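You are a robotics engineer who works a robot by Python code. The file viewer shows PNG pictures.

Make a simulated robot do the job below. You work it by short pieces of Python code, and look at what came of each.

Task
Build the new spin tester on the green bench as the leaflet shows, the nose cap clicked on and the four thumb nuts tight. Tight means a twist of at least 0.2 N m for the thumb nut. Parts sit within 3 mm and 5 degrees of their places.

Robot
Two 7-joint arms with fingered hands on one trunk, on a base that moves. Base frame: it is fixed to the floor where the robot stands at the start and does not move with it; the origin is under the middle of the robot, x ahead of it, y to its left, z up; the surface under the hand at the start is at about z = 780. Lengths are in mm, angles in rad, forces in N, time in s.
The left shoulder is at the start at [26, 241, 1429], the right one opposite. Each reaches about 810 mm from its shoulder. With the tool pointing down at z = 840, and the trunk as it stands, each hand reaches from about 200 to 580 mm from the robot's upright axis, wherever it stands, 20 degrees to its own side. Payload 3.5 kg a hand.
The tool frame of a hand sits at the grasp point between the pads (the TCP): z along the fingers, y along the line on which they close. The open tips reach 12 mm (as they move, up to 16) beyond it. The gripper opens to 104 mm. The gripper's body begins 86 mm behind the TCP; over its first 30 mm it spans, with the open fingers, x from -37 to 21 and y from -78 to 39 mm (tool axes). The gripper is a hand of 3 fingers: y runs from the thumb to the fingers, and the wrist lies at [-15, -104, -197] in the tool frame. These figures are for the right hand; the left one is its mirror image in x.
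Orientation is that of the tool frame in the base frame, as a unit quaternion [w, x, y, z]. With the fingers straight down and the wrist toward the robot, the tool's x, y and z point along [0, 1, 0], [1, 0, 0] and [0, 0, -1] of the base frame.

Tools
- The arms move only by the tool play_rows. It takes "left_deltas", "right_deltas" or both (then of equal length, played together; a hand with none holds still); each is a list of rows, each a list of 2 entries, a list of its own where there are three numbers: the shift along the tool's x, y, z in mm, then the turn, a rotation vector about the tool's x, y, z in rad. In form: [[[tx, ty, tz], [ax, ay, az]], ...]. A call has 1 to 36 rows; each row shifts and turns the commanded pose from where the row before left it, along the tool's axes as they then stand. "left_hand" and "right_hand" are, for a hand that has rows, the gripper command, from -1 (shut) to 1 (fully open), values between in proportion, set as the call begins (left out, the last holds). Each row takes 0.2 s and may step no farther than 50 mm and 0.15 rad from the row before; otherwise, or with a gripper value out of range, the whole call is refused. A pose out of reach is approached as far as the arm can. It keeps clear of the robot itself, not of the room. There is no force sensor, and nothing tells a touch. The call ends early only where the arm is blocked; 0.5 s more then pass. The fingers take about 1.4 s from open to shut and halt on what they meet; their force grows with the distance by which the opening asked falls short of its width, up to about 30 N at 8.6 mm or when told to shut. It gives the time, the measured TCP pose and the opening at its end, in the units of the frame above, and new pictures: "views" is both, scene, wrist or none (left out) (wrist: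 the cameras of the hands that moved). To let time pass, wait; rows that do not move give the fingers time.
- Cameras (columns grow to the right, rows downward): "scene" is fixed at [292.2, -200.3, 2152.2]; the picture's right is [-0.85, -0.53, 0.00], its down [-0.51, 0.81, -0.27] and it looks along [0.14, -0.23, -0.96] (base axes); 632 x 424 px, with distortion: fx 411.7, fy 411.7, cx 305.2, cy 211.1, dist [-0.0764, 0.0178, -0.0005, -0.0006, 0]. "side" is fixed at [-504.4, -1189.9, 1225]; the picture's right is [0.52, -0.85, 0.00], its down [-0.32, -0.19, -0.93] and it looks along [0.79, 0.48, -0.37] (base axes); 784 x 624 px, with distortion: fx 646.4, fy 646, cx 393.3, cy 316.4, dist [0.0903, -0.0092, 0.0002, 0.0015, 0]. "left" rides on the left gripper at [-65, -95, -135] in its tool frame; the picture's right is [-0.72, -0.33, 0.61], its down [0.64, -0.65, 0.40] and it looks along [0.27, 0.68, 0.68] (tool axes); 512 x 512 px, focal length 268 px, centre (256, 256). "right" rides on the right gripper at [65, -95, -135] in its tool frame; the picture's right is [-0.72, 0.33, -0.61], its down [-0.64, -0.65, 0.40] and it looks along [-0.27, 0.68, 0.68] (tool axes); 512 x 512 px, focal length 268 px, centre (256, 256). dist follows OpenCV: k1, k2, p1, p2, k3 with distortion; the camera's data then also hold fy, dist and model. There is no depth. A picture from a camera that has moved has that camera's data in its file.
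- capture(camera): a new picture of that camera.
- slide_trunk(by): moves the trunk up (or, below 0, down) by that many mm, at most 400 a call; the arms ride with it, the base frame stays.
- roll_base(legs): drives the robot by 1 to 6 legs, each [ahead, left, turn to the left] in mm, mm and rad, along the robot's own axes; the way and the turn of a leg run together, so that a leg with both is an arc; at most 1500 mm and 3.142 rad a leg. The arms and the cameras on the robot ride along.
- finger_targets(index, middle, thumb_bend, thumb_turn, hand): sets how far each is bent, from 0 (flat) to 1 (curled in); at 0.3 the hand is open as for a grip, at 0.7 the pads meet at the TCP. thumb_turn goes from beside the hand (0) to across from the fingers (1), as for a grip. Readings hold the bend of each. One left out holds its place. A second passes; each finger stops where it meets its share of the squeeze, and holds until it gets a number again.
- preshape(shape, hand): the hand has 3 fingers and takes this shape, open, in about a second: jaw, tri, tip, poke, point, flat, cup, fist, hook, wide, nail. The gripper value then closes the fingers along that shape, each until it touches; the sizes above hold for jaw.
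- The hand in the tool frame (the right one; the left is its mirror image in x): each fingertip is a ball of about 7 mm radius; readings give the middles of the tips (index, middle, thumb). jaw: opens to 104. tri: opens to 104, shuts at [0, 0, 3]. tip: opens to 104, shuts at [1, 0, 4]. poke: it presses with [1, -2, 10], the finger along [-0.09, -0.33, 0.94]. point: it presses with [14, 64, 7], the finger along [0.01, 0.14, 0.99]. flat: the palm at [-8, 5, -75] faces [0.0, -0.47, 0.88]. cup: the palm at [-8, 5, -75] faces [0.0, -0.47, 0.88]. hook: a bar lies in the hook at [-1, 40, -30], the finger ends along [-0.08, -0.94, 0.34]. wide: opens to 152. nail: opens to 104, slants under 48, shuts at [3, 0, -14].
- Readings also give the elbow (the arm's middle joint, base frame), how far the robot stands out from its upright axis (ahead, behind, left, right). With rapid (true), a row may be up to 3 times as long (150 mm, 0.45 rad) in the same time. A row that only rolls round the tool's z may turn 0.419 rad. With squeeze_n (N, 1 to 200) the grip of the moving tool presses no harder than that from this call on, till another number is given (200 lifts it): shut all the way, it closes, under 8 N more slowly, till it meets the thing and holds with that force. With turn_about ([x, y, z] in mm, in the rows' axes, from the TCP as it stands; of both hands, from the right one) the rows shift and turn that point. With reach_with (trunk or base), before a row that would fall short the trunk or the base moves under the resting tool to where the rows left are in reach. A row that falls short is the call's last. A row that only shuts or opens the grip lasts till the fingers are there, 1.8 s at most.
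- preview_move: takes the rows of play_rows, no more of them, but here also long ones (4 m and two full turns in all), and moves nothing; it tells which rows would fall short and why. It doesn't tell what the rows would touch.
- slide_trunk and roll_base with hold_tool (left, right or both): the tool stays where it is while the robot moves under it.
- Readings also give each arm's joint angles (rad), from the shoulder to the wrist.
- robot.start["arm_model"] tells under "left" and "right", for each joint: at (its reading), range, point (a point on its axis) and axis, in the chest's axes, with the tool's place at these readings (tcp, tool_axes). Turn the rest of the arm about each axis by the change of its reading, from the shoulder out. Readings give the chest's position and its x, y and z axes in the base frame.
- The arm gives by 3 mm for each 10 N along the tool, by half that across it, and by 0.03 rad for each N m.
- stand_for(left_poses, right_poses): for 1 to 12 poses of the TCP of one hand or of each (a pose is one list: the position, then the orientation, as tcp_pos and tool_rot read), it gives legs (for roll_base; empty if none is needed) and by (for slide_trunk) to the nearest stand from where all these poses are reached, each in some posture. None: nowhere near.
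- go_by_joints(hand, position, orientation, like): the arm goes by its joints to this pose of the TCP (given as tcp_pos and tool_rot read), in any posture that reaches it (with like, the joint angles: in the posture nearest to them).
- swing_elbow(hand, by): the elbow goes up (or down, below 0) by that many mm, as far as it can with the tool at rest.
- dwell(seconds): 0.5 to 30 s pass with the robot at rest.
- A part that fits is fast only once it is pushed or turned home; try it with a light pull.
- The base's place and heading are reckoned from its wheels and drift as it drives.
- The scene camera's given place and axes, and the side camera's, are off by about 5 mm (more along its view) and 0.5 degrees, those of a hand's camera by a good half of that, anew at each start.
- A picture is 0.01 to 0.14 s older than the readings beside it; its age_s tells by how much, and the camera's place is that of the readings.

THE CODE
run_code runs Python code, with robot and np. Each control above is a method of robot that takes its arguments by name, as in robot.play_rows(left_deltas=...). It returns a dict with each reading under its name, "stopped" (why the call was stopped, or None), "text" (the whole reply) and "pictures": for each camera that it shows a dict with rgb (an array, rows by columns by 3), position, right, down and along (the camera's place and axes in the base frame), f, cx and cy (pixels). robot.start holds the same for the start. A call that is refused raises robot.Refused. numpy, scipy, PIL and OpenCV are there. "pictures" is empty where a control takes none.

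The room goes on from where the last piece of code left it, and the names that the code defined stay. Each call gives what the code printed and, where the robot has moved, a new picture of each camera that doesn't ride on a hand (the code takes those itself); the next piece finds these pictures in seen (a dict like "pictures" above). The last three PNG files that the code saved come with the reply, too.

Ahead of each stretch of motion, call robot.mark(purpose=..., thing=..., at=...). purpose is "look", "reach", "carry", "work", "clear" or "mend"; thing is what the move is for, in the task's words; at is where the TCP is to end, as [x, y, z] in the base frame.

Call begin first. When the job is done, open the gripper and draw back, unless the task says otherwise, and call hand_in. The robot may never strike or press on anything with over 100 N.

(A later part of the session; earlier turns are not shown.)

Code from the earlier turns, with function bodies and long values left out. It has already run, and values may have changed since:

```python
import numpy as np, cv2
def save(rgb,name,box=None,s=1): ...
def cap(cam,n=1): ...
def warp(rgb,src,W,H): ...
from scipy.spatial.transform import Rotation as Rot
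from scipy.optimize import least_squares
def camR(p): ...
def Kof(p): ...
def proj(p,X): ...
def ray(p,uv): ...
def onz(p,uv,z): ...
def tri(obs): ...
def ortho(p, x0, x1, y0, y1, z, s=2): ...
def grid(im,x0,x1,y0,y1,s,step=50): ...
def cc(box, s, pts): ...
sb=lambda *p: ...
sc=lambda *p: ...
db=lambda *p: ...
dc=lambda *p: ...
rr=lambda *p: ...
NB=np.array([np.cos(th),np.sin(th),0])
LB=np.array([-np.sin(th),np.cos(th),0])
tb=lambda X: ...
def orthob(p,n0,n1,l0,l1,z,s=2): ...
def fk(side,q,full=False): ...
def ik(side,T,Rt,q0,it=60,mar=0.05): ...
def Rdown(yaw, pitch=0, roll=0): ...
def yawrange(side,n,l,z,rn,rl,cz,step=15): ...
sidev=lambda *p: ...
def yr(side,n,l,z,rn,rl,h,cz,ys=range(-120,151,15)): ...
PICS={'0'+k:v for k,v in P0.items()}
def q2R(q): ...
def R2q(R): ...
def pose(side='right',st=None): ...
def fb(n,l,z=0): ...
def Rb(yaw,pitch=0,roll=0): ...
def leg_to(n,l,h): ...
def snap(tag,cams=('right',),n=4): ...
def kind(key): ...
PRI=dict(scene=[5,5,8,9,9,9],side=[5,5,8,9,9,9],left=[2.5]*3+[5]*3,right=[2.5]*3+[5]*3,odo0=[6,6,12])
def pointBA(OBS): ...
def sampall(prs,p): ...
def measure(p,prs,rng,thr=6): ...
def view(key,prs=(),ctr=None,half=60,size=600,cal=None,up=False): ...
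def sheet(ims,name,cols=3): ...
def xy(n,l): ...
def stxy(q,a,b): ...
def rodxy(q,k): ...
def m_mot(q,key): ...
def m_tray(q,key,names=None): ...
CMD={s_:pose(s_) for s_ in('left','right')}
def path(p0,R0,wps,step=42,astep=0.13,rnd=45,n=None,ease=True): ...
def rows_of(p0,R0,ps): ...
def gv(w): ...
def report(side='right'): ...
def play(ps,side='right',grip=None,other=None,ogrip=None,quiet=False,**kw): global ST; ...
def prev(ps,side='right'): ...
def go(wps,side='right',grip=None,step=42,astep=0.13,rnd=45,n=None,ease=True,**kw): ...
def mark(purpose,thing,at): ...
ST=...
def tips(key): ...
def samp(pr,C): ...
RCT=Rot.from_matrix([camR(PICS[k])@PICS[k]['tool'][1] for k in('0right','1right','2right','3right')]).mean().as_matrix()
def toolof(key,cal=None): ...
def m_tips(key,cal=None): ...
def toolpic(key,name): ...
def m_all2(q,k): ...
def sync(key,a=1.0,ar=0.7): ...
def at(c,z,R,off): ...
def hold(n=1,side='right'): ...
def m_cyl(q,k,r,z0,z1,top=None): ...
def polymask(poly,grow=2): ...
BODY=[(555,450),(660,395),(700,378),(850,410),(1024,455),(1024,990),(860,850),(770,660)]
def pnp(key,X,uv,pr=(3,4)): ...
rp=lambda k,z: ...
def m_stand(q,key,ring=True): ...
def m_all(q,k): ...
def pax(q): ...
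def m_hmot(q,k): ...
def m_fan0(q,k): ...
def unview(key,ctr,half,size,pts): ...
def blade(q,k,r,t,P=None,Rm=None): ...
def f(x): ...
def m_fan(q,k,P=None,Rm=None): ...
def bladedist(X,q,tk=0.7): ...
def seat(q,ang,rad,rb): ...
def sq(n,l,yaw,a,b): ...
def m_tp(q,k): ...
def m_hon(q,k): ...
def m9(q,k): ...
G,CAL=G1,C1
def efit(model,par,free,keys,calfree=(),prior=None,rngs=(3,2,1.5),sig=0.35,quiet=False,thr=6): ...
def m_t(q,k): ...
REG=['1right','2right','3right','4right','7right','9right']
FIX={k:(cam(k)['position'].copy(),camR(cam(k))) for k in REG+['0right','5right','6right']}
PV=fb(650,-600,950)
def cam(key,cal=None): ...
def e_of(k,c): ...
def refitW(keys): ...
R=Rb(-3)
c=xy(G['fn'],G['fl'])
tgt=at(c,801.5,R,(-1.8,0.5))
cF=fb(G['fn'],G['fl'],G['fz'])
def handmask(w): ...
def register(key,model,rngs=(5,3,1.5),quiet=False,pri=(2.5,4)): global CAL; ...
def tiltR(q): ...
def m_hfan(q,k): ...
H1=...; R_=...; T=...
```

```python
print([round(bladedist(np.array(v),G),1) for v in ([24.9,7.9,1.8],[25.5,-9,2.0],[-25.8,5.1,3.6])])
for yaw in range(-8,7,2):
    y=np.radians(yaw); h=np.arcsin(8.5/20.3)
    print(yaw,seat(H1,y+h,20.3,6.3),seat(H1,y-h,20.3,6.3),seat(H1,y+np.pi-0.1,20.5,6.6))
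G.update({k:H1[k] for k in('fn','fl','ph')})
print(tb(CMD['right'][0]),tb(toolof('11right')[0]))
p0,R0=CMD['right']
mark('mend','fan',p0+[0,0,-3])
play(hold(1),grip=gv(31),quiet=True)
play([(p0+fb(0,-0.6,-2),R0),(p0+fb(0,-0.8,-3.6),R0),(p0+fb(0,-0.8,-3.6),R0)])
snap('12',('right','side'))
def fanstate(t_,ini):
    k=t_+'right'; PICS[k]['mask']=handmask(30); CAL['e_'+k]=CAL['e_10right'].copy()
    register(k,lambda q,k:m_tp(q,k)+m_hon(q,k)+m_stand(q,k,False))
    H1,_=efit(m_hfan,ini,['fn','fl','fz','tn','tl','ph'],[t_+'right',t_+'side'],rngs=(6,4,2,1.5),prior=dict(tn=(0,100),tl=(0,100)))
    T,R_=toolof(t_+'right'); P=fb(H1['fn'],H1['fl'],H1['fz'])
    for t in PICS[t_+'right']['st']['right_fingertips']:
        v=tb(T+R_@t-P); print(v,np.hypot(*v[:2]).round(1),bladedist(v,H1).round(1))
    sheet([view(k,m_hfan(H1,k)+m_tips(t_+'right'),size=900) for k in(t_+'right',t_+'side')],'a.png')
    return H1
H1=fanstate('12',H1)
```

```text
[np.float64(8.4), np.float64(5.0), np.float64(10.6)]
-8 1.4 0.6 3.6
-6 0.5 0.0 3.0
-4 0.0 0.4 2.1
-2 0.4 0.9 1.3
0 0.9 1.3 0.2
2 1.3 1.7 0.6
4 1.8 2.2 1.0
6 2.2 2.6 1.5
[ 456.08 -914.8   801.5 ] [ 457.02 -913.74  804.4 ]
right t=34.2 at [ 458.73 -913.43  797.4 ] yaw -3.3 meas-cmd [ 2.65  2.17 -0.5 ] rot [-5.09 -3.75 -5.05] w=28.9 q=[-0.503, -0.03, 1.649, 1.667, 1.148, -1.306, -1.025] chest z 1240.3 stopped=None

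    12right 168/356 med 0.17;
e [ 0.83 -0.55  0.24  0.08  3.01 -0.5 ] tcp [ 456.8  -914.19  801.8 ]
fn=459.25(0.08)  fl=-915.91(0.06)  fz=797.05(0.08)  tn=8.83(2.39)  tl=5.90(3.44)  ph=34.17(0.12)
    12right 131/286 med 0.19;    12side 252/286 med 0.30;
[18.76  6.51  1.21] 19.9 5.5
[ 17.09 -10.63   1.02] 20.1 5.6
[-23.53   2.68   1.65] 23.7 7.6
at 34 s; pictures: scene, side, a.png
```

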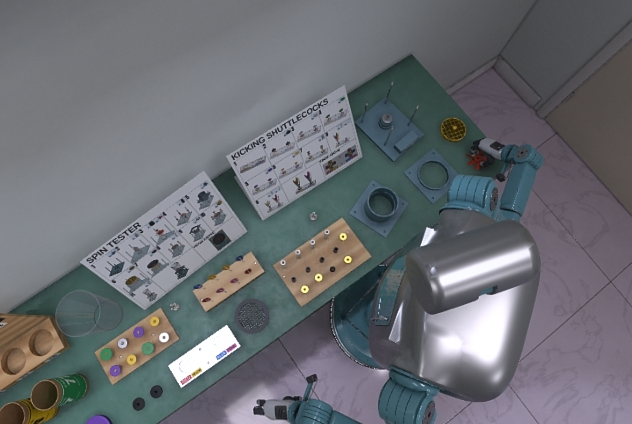

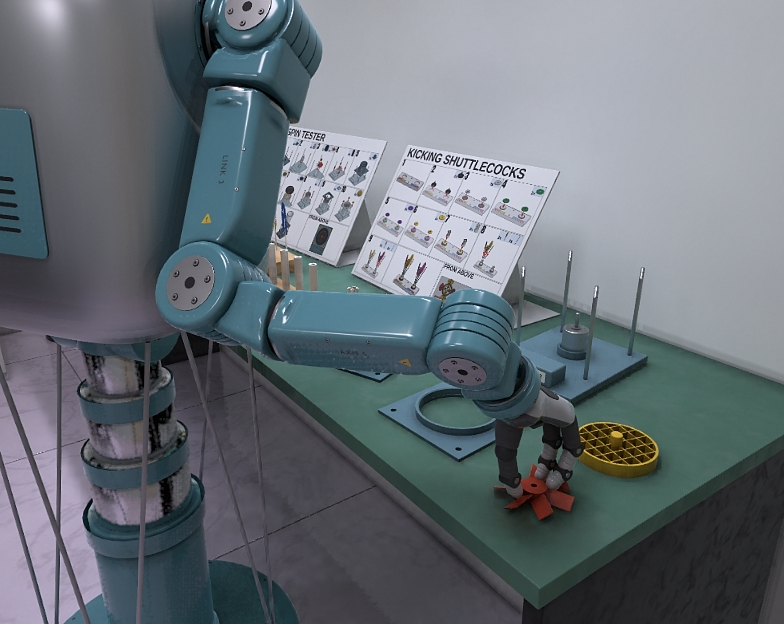

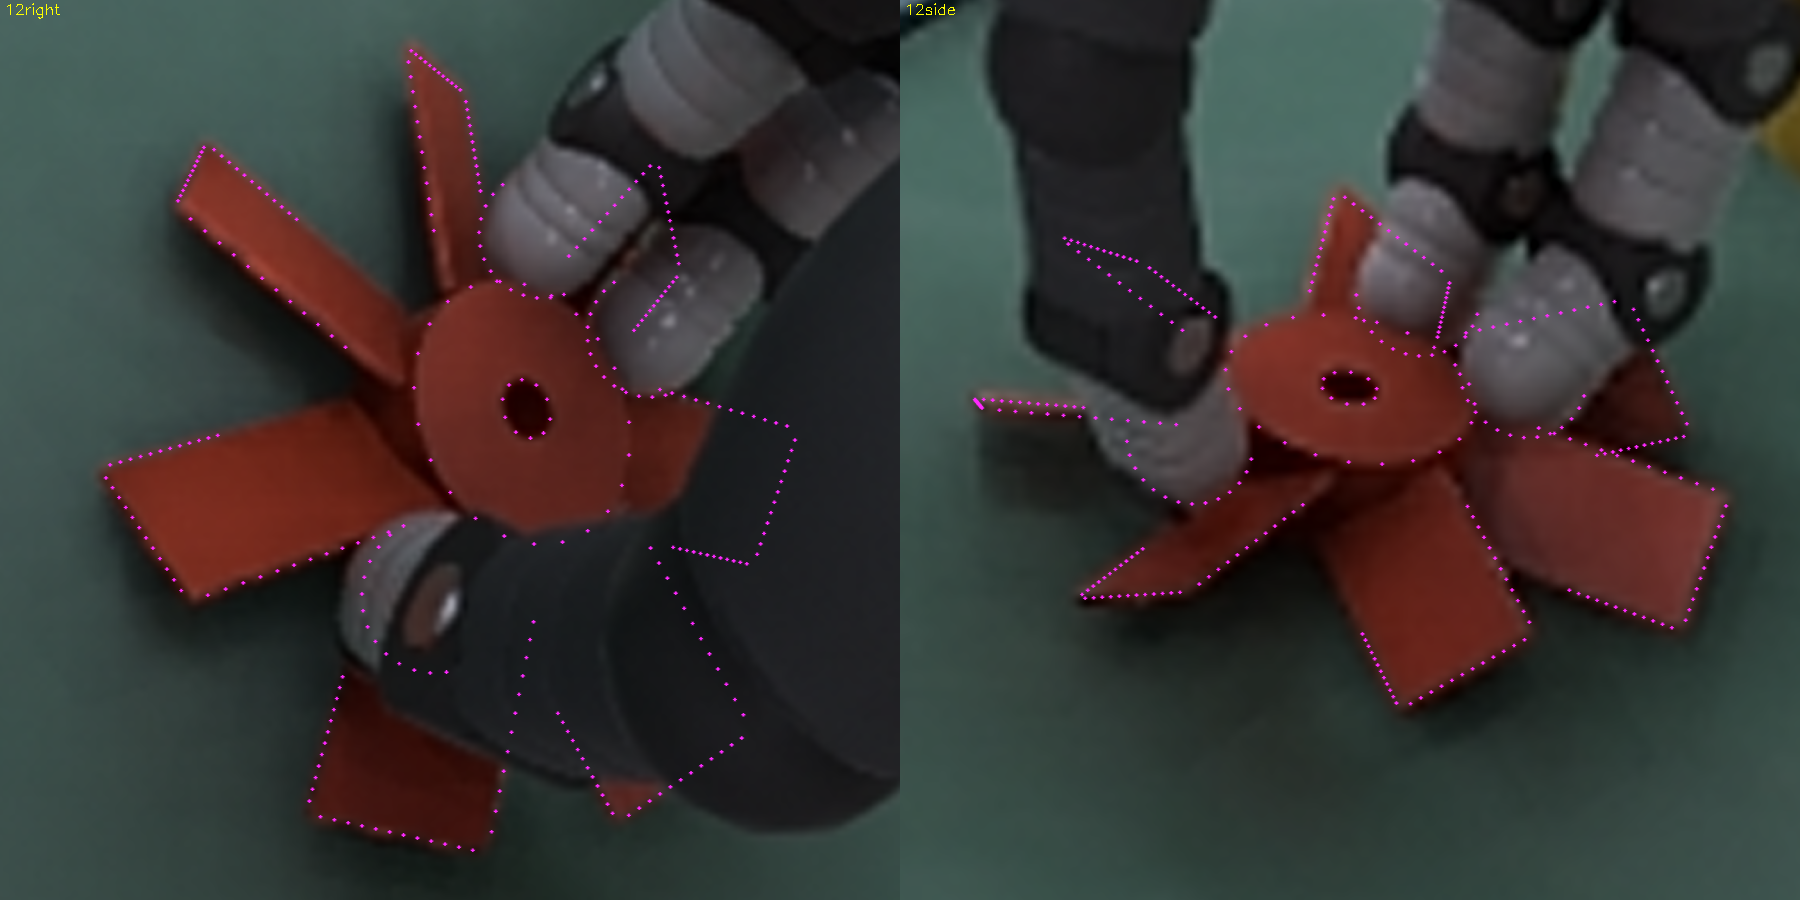

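```python
play(hold(1),grip=-1,squeeze_n=4); print(ST['right_fingertips'])
p0,R0=CMD['right']
mark('carry','fan',np.r_[stxy(G,0,0),860])
play([(p0+[0,0,z],R0) for z in(4,10,18)]); print(ST['right_fingertips'])
snap('13',('right','side'))
H1=fanstate('13',dict(H1,fz=H1['fz']+14))
```

```text
right t=35.0 at [ 459.12 -913.59  797.8 ] yaw -3.4 meas-cmd [ 3.04  2.01 -0.1 ] rot [-6.73 -2.6  -6.74] w=26.3 q=[-0.503, -0.028, 1.651, 1.665, 1.15, -1.307, -1.025] chest z 1240.3 stopped=None
[[5.7, 17.7, 3.7], [-11.2, 20.2, 3.8], [0.5, -23.6, 3.9]]
right t=36.1 at [ 458.29 -912.64  812.5 ] yaw -3.4 meas-cmd [ 2.21  2.96 -3.4 ] rot [-2.12  3.94 -7.8 ] w=17.0 q=[-0.506, -0.028, 1.672, 1.705, 1.143, -1.349, -0.991] chest z 1240.5 stopped=None
[[6.0, 7.1, 4.4], [-10.6, 17.1, 3.1], [-0.4, -18.5, 2.7]]

    13right 182/356 med 0.15;
e [ 2.04  0.45 -0.65  0.66  1.21  0.39] tcp [ 455.73 -913.86  815.99]
fn=460.65(0.21)  fl=-916.47(0.17)  fz=810.08(0.21)  tn=157.85(5.53)  tl=41.69(5.32)  ph=36.69(0.25)
    13right 20/286 med 0.48;    13side 174/286 med 0.52;
[2.47 8.19 1.44] 8.6 6.0
[11.53 -8.95  2.71] 14.6 3.8
[-23.43   3.25   3.35] 23.7 7.4
at 36 s; pictures: scene, side, a.png
```

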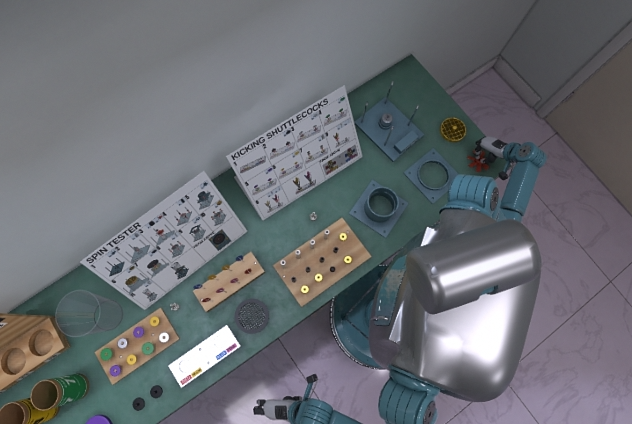

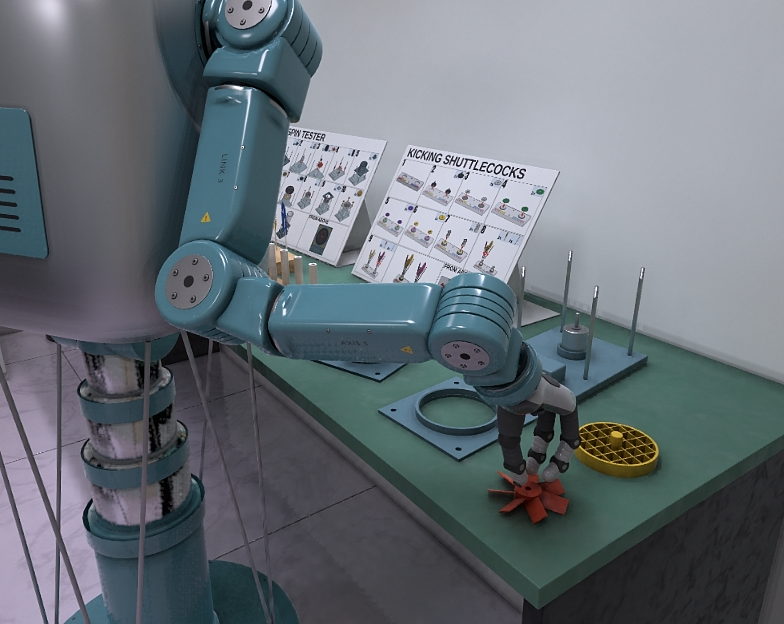

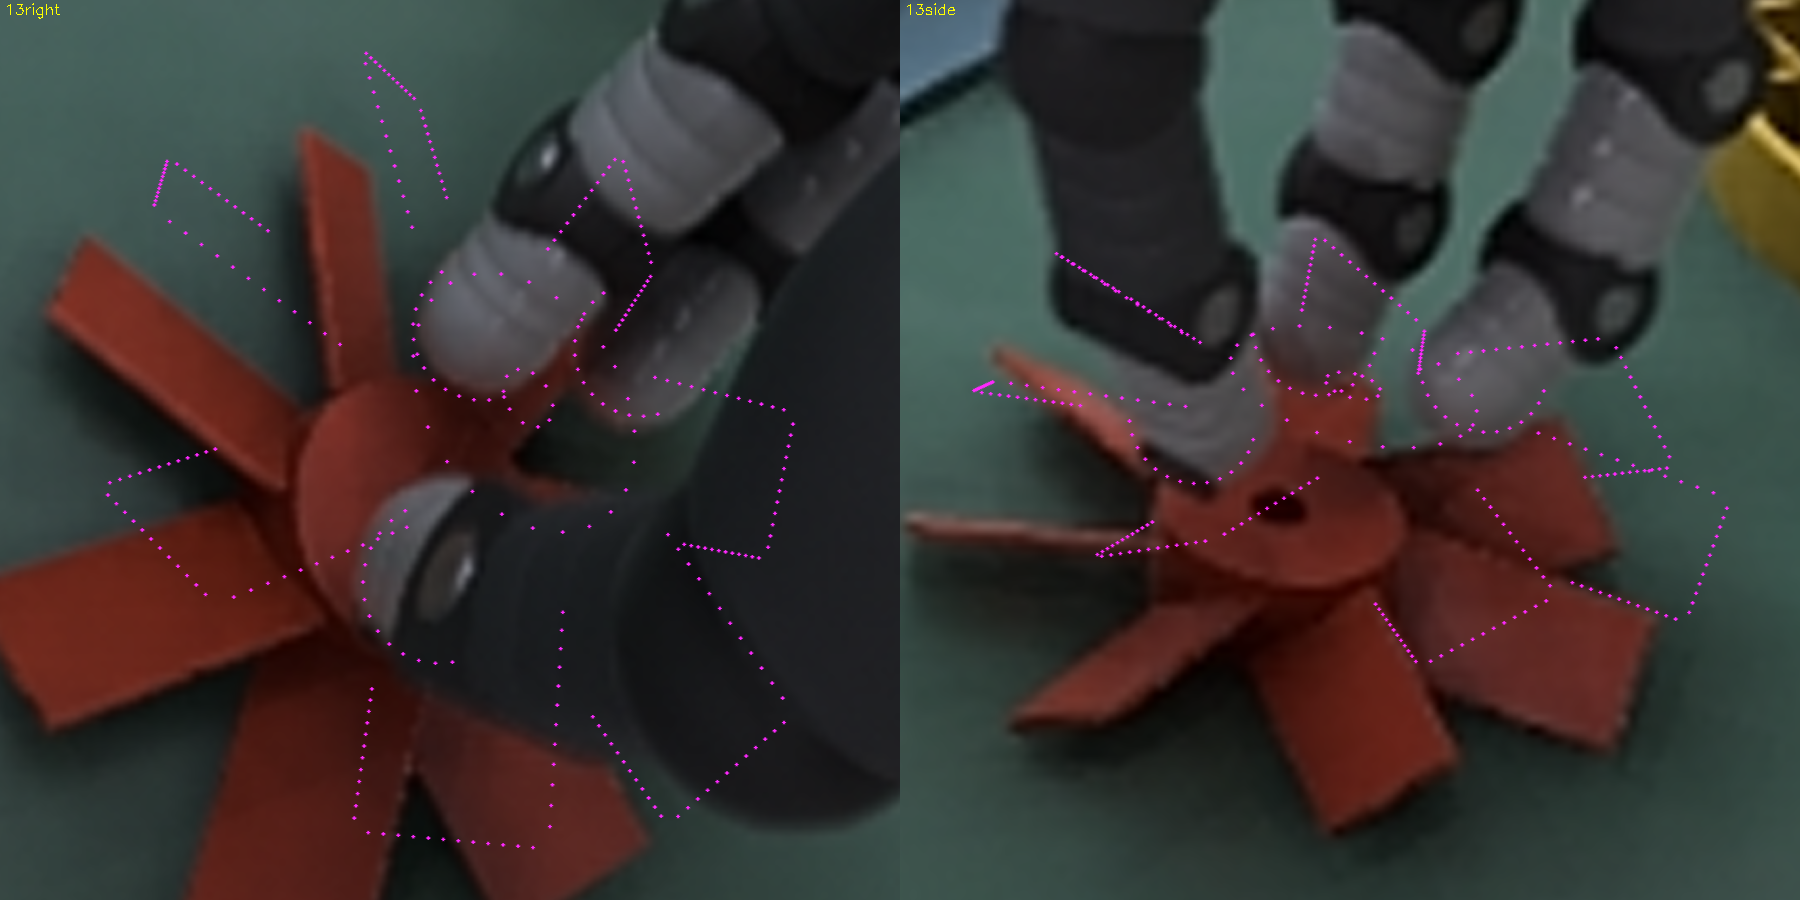

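```python
X=onz(cam('13side'),proj(cam('13side'),fb(459,-916,810))[0]*0+[530.3,491.3],797.2); print(tb(X))
H1=fanstate('13',dict(H1,fn=tb(X)[0],fl=tb(X)[1],fz=797.2,tn=0,tl=0,ph=32))
print(H1['fn'],H1['fl'],H1['ph'])
```

```text
[ 448.39 -921.31  797.2 ]

    13right 182/356 med 0.15;
e [ 2.04  0.45 -0.65  0.66  1.21  0.39] tcp [ 455.73 -913.86  815.99]
fn=450.20(0.06)  fl=-915.86(0.05)  fz=797.28(0.07)  tn=1.10(2.15)  tl=1.21(2.84)  ph=34.28(0.09)
    13right 167/286 med 0.15;    13side 278/286 med 0.20;
[12.92  7.57 14.23] 15.0 16.0
[21.98 -9.56 15.5 ] 24.0 19.1
[-12.98   2.64  16.14] 13.2 17.3
450.1976053204072 -915.8571137414644 34.28245316369589
at 36 s; pictures: a.png
```

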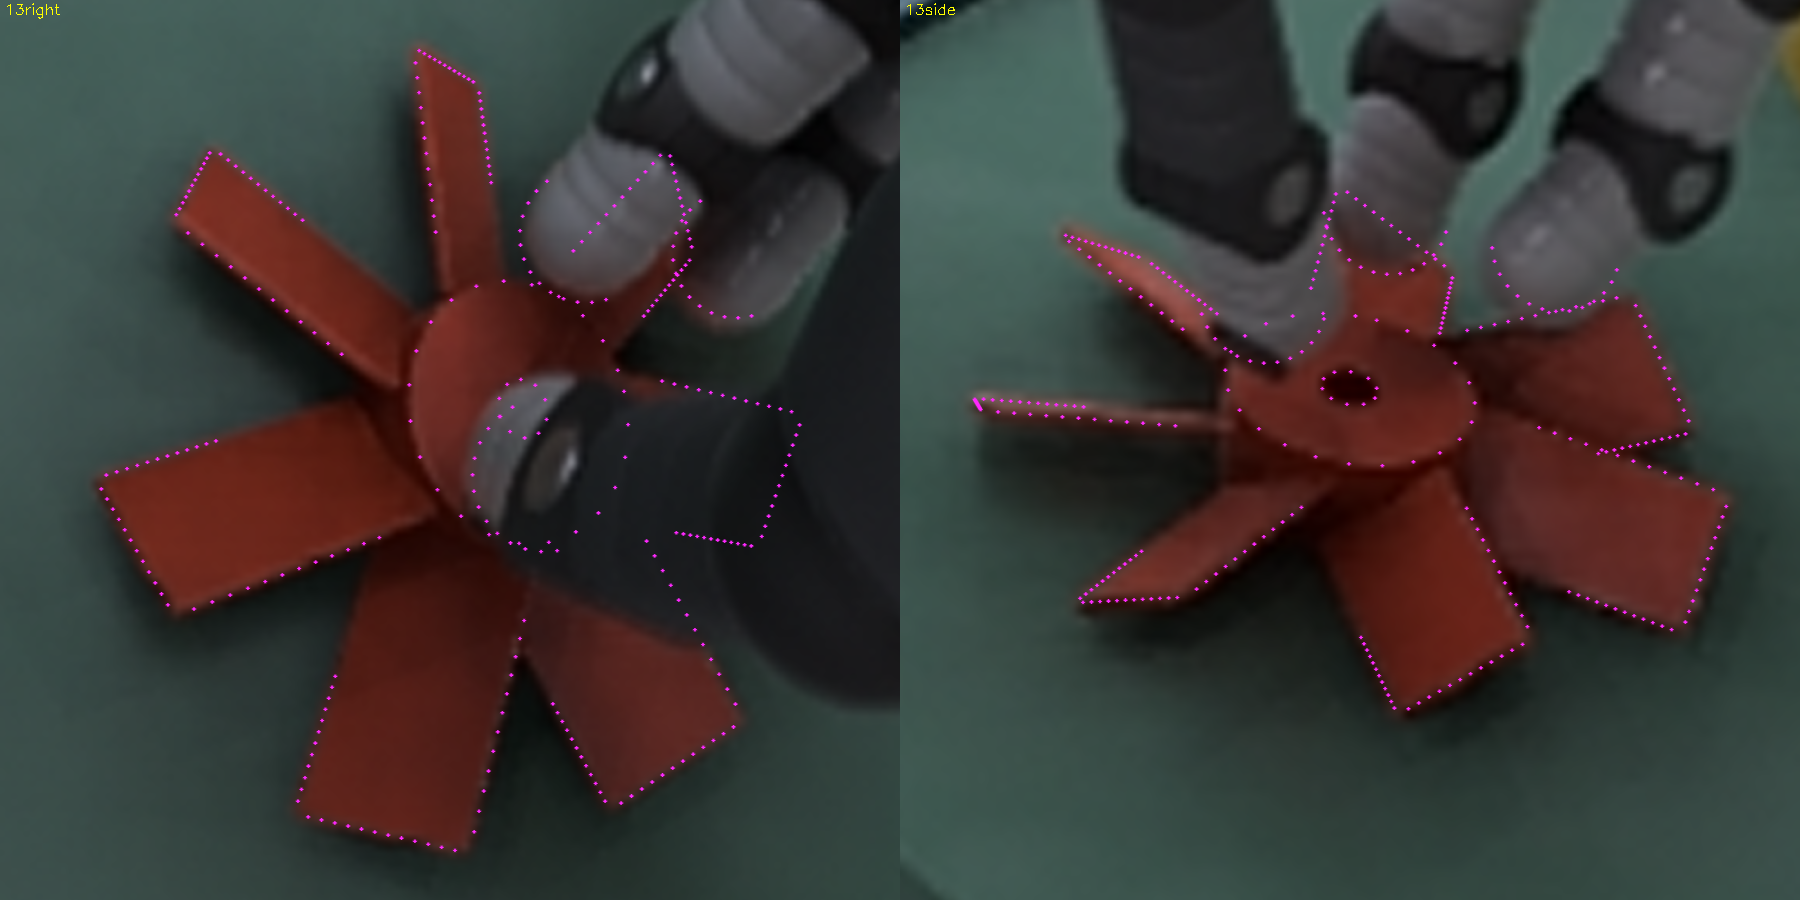

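```python
G.update({k:H1[k] for k in('fn','fl','ph')})
mark('mend','fan',fb(G['fn'],G['fl']-11,796))
ST=robot.preshape(shape='tip',hand='right'); report(); print(ST['right_fingertips'],ST['right_bend'])
snap('14',('right','side'))
sheet([view('14right',ctr=(256,300),half=150,size=900),view('14side',ctr=fb(G['fn'],G['fl'],830),half=80,size=900)],'a.png')
```

```text
right t=37.3 at [ 458.32 -912.95  812.6 ] yaw -3.4 meas-cmd [ 2.23  2.65 -3.3 ] rot [-3.75  5.09 -7.8 ] w=95.9 q=[-0.506, -0.026, 1.672, 1.705, 1.143, -1.349, -0.991] chest z 1240.4 stopped=None
[[0.9, 56.3, 3.2], [-8.9, -5.1, -43.9], [0.3, -57.4, 2.0]] [0.32, 0.92, 0.34, 0.97]
at 37 s; pictures: scene, side, a.png
```

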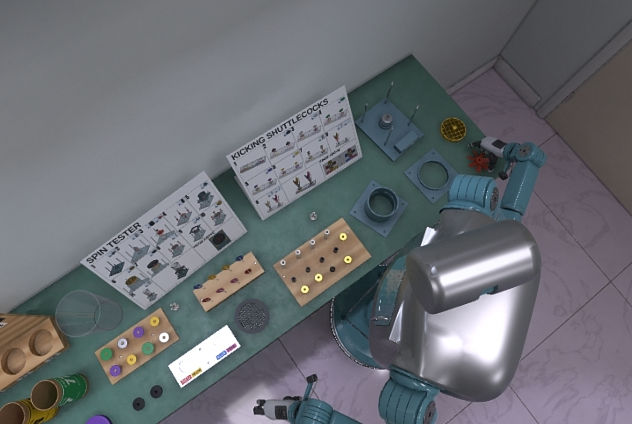

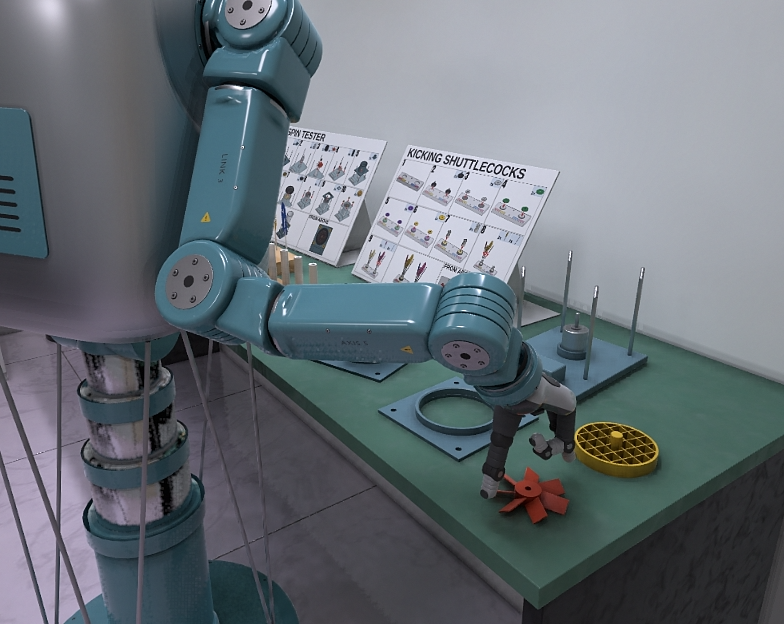

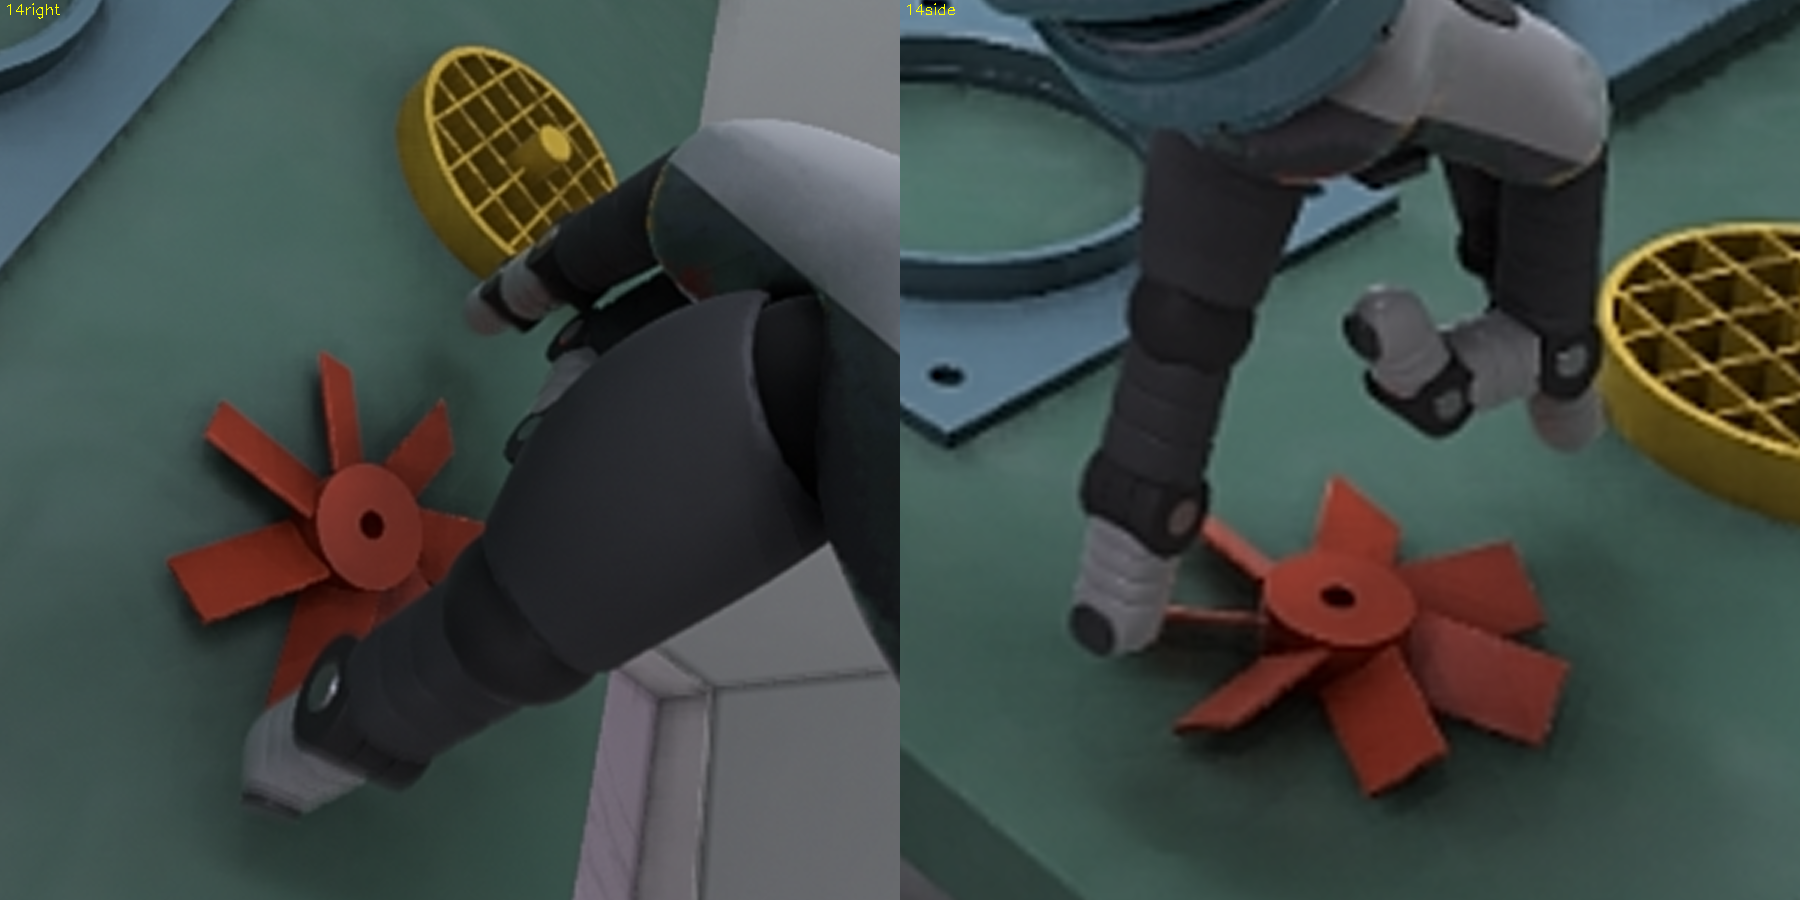

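```python
def bl2(k,r,s):
    a=np.radians(G['ph']-k*360/7); return np.array([G['fn'],G['fl']])+r*np.array([np.cos(a),np.sin(a)])+s*np.array([-np.sin(a),np.cos(a)])
Ii,Tt=bl2(1,48.3,4.3),bl2(4,49.8,4.3); d=Ii-Tt; yaw=np.degrees(np.arctan2(d[1],d[0]))-0.3; print(Ii,Tt,yaw)
R=Rb(yaw); tgt=at(xy(*((Ii+Tt)/2)),795.5,R,(0.6,-0.5))
sync('13right',0.7,0.5)
mark('mend','fan',tgt)
play([(tgt+[0,0,z],R) for z in(14,6,1,0)])
snap('15',('right','side'))
def tipmask(w=100):
    return polymask([(370,830),(385,790),(420,745),(530,660),(545,600),(575,550),(575,520),(530,525),(515,505),(550,465),(555,450)]+BODY+[(590,765),(470,830),(410,860)])
def fanstate(t_,ini,mask):
    k=t_+'right'; PICS[k]['mask']=mask; CAL['e_'+k]=CAL['e_10right'].copy()
    register(k,lambda q,k:m_tp(q,k)+m_hon(q,k)+m_stand(q,k,False))
    H1,_=efit(m_hfan,ini,['fn','fl','fz','tn','tl','ph'],[t_+'right',t_+'side'],rngs=(6,4,2,1.5),prior=dict(tn=(0,100),tl=(0,100)))
    T,R_=toolof(t_+'right'); P=fb(H1['fn'],H1['fl'],H1['fz'])
    for t,b in zip(np.array(PICS[t_+'right']['st']['right_fingertips'])[[0,2]],(1,4)):
        v=tb(T+R_@t-P); a=np.radians(H1['ph']-b*360/7); print('r,s,z',np.array([v[0]*np.cos(a)+v[1]*np.sin(a),-v[0]*np.sin(a)+v[1]*np.cos(a),v[2]]))
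    sheet([view(k,m_hfan(H1,k)+m_tips(t_+'right'),size=900) for k in(t_+'right',t_+'side')],'a.png')
    return H1
H1=fanstate('15',H1,tipmask())
```

```text
[ 497.62 -925.99] [ 401.59 -927.53] 0.6194618422534537
right t=38.5 at [ 451.64 -926.8   793.4 ] yaw 0.4 meas-cmd [ 1.53  0.55 -2.1 ] rot [-2.77 -0.57 -4.42] w=98.5 q=[-0.52, 0.023, 1.663, 1.557, 1.196, -1.333, -1.136] chest z 1240.4 stopped=None

    15right 172/356 med 0.14;
e [ 0.93  0.63  0.12 -1.02  1.72  0.4 ] tcp [ 450.08 -927.63  796.41]
fn=450.25(0.07)  fl=-915.78(0.04)  fz=797.23(0.08)  tn=-0.78(2.17)  tl=6.14(2.53)  ph=34.25(0.08)
    15right 220/286 med 0.17;    15side 248/286 med 0.22;
r,s,z [58.65  6.04 -3.89]
r,s,z [61.23  3.23 -2.64]
at 39 s; pictures: scene, side, a.png
```

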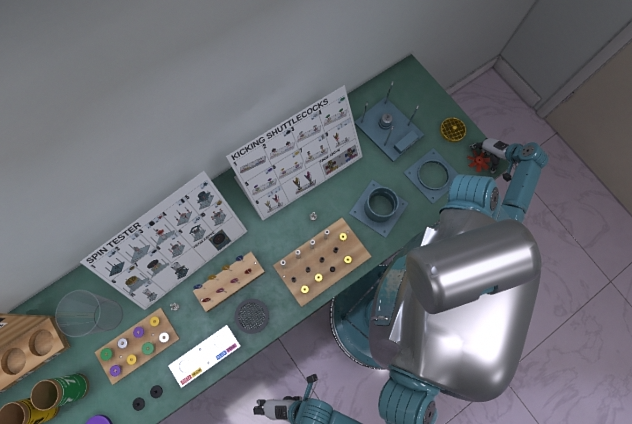

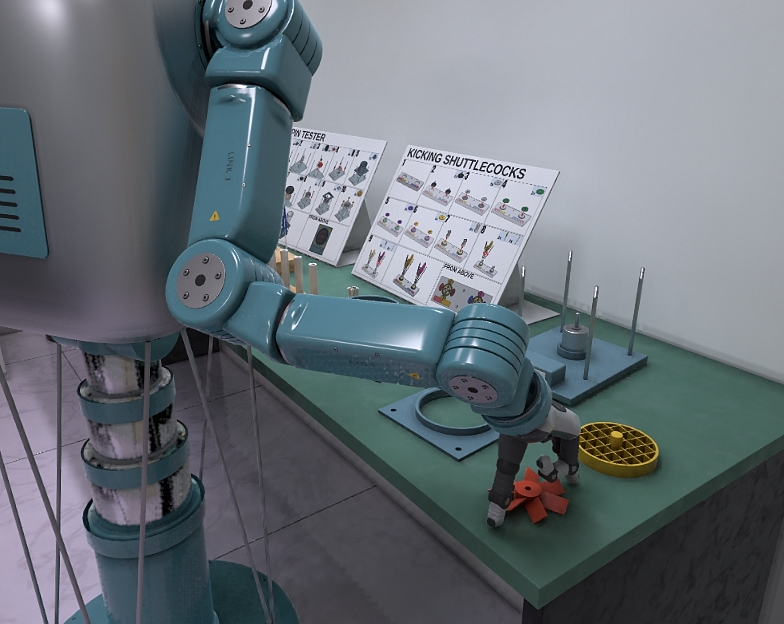

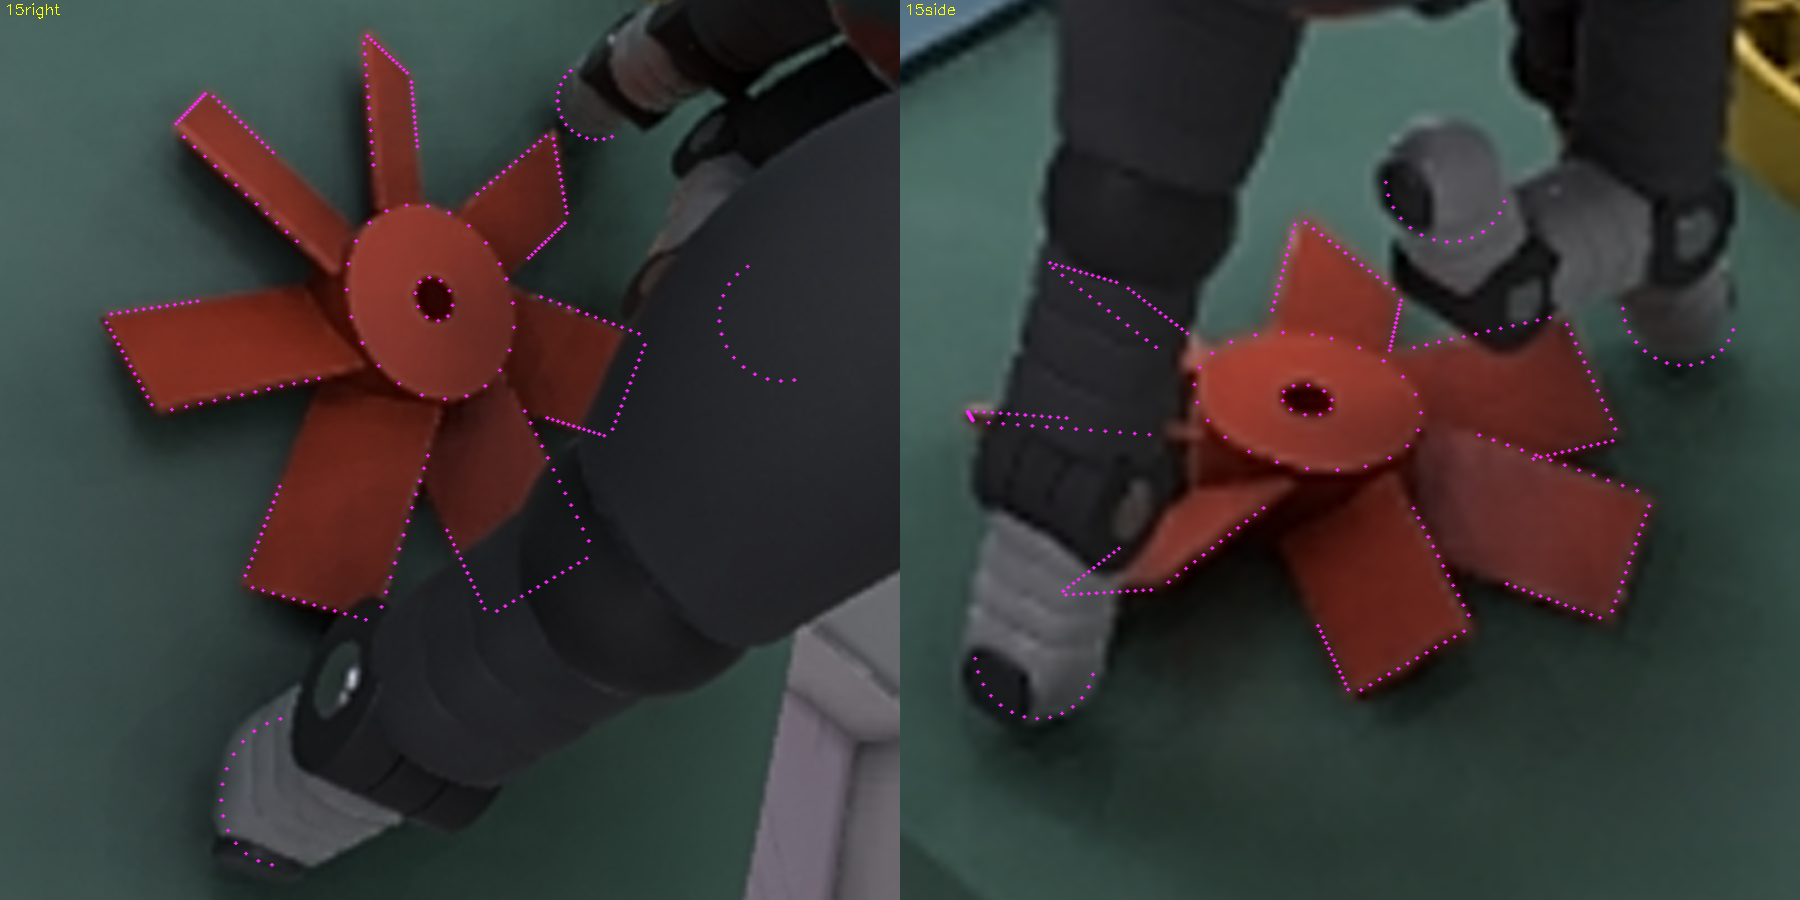

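```python
play(hold(1),grip=-1,squeeze_n=8); print(ST['right_fingertips'])
p0,R0=CMD['right']
mark('carry','fan',np.r_[stxy(G,0,0),855])
if ST['right_width']>70:
    play([(p0+[0,0,z],R0) for z in(5,12,22)]); print(ST['right_fingertips'])
    dz=20
else: dz=0
snap('16',('right','side'))
H1=fanstate('16',dict(H1,fz=H1['fz']+dz),polymask([(390,790),(420,735),(530,660),(545,600),(575,550),(575,530),(520,540),(505,515),(550,465),(555,450)]+BODY+[(590,765),(480,815),(420,825)]))
```

```text
right t=41.3 at [ 451.55 -926.84  793.7 ] yaw 0.4 meas-cmd [ 1.44  0.51 -1.8 ] rot [-2.77 -0.57 -4.42] w=31.5 q=[-0.52, 0.023, 1.663, 1.559, 1.196, -1.333, -1.134] chest z 1240.4 stopped=None
[[1.3, 17.1, 3.5], [-8.8, -3.9, -49.9], [-0.3, -19.2, 2.3]]

    16right 172/356 med 0.14;
e [ 0.9   0.54  0.05 -1.48  1.38  0.36] tcp [ 449.99 -927.61  796.8 ]
fn=450.12(0.24)  fl=-914.51(0.14)  fz=798.62(0.19)  tn=7.65(4.33)  tl=-14.93(6.40)  ph=34.80(0.22)
    16right 43/286 med 0.79;    16side 169/286 med 0.42;
r,s,z [19.6  -6.36 -5.34]
r,s,z [21.22 10.31 -4.1 ]
at 41 s; pictures: scene, side, a.png
```

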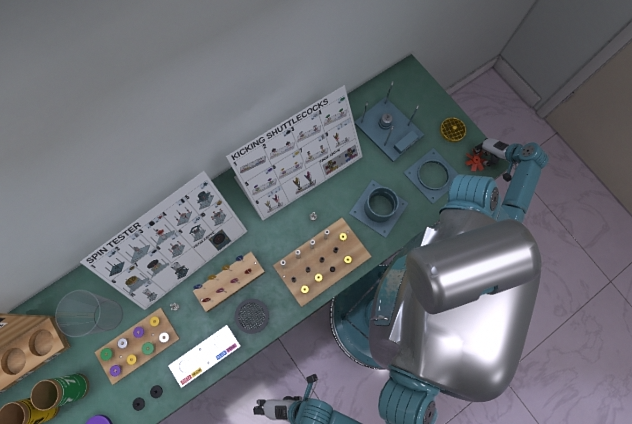

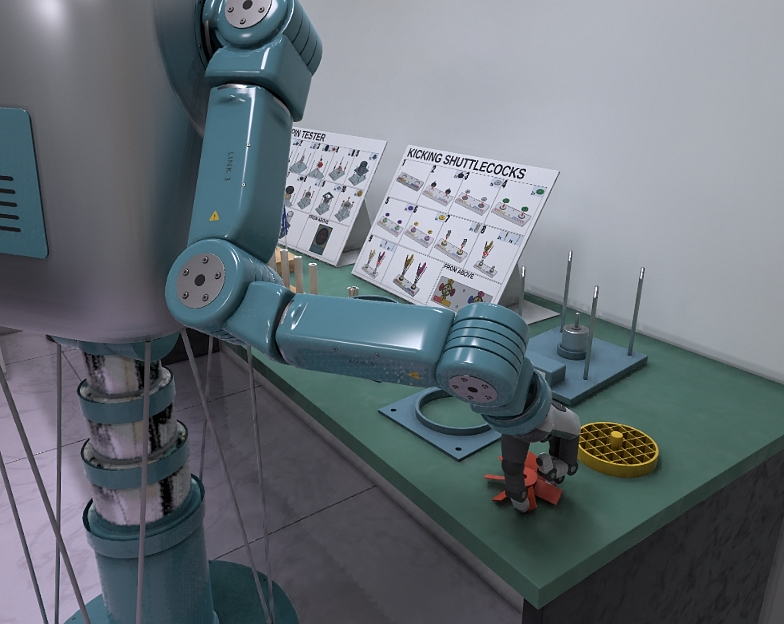

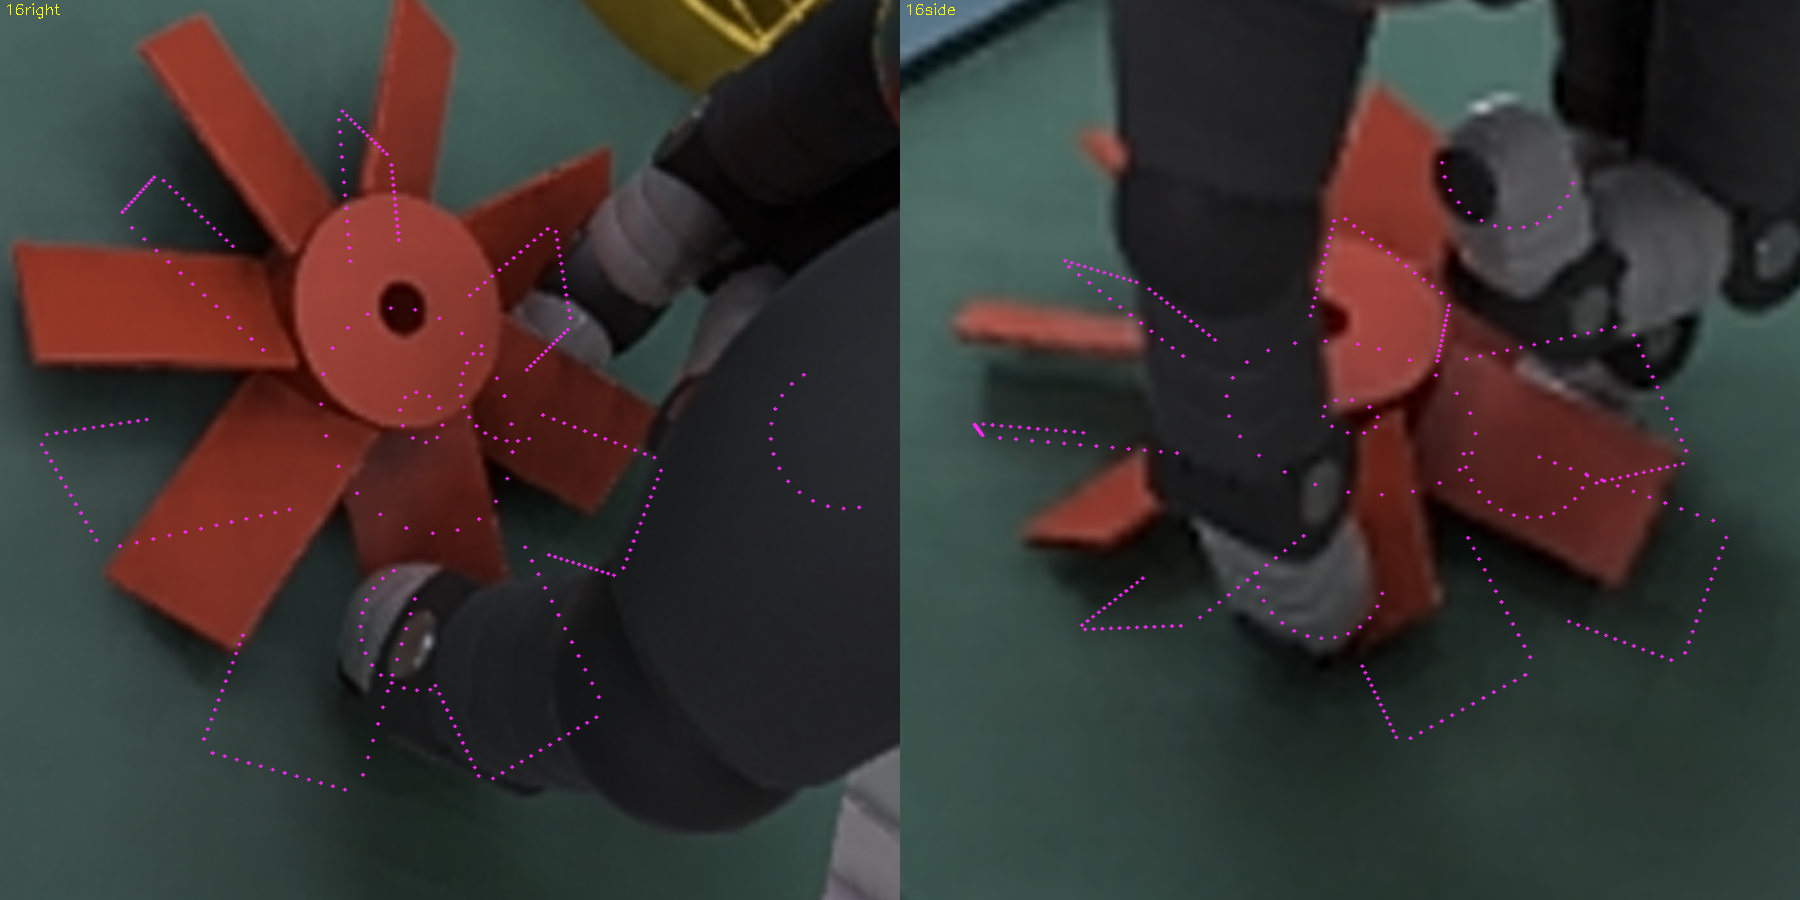

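```python
def last_view_pts(key,prs,size,pts,xoff=0):
    p=cam(key); uv=proj(p,sampall(prs,p)[0]); c=(uv.max(0)+uv.min(0))/2; half=max((uv.max(0)-uv.min(0)).max()/2+8,14)
    return (np.array(pts,float)-[xoff,0]-size/2)/(size/(2*half))+c
pr_=m_hfan(H1,0)+m_tips('16right')
ur=last_view_pts('16right',pr_,900,[(402,307),(610,148),(405,-8),(455,45),(140,47),(205,15),(15,243),(35,360),(107,575),(235,650),(595,513)])
us=last_view_pts('16side',pr_,900,[(1330,320),(1380,87)],900)
best=None
for perm in range(1):
    def f(x):
        q=dict(H1,fn=x[0],fl=x[1],fz=x[2],tn=x[3],tl=x[4],ph=x[5]); P=fb(*x[:3]); Rm=tiltR(q); B=lambda k,t: blade(q,k,q['R'],t,P,Rm)
        return np.r_[(proj(cam('16right'),[P,B(1,1),B(0,1),B(0,-1),B(6,1),B(6,-1),B(5,-1),B(5,1),B(4,-1),B(4,1),B(2,1)])-ur).ravel()*np.repeat([1,1,1,1,.2,.2,1,1,1,1,.2],2),(proj(cam('16side'),[P,B(0,1)])-us).ravel()]
    s=least_squares(f,[452,-903,805,-200,0,20],loss='soft_l1'); print(s.x,s.fun)
H2=dict(H1,**dict(zip(['fn','fl','fz','tn','tl','ph'],s.x)))
PICS['16right']['mask']=None
H2,_=efit(m_hfan,H2,['fn','fl','fz','tn','tl','ph'],['16right','16side'],rngs=(3,2,1.5),prior=dict(tn=(H2['tn'],100),tl=(H2['tl'],100)))
T,R_=toolof('16right'); P=fb(H2['fn'],H2['fl'],H2['fz'])
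for t in np.array(ST['right_fingertips'])[[0,2]]:
    v=tb(tiltR(H2).T@(T+R_@t-P)); print(v,np.hypot(*v[:2]),bladedist(v,H2))
sheet([view(k,m_hfan(H2,k)+m_tips('16right'),size=900) for k in('16right','16side')],'a.png')
```

```text
[ 457.18 -904.34  802.87 -209.67  -40.05   24.88] [-0.07  0.52 -0.31  0.24 -1.1  -0.68  0.47  1.23 -0.08  0.16 -0.04  0.22  0.51  0.09  0.28  0.32 -0.55 -0.9   0.17 -0.04  2.69 -3.91 -0.17 -0.11 -0.04 -1.  ]
fn=456.51(0.07)  fl=-903.97(0.04)  fz=803.78(0.08)  tn=-199.73(2.61)  tl=-51.87(3.09)  ph=25.01(0.09)
    16right 263/286 med 0.23;    16side 223/286 med 0.43;
[  8.39 -22.81 -11.22] 24.3005647482924 5.343292935476
[-26.92 -24.39  -2.72] 36.32129036317064 5.1409822803812695
at 41 s; pictures: a.png
```

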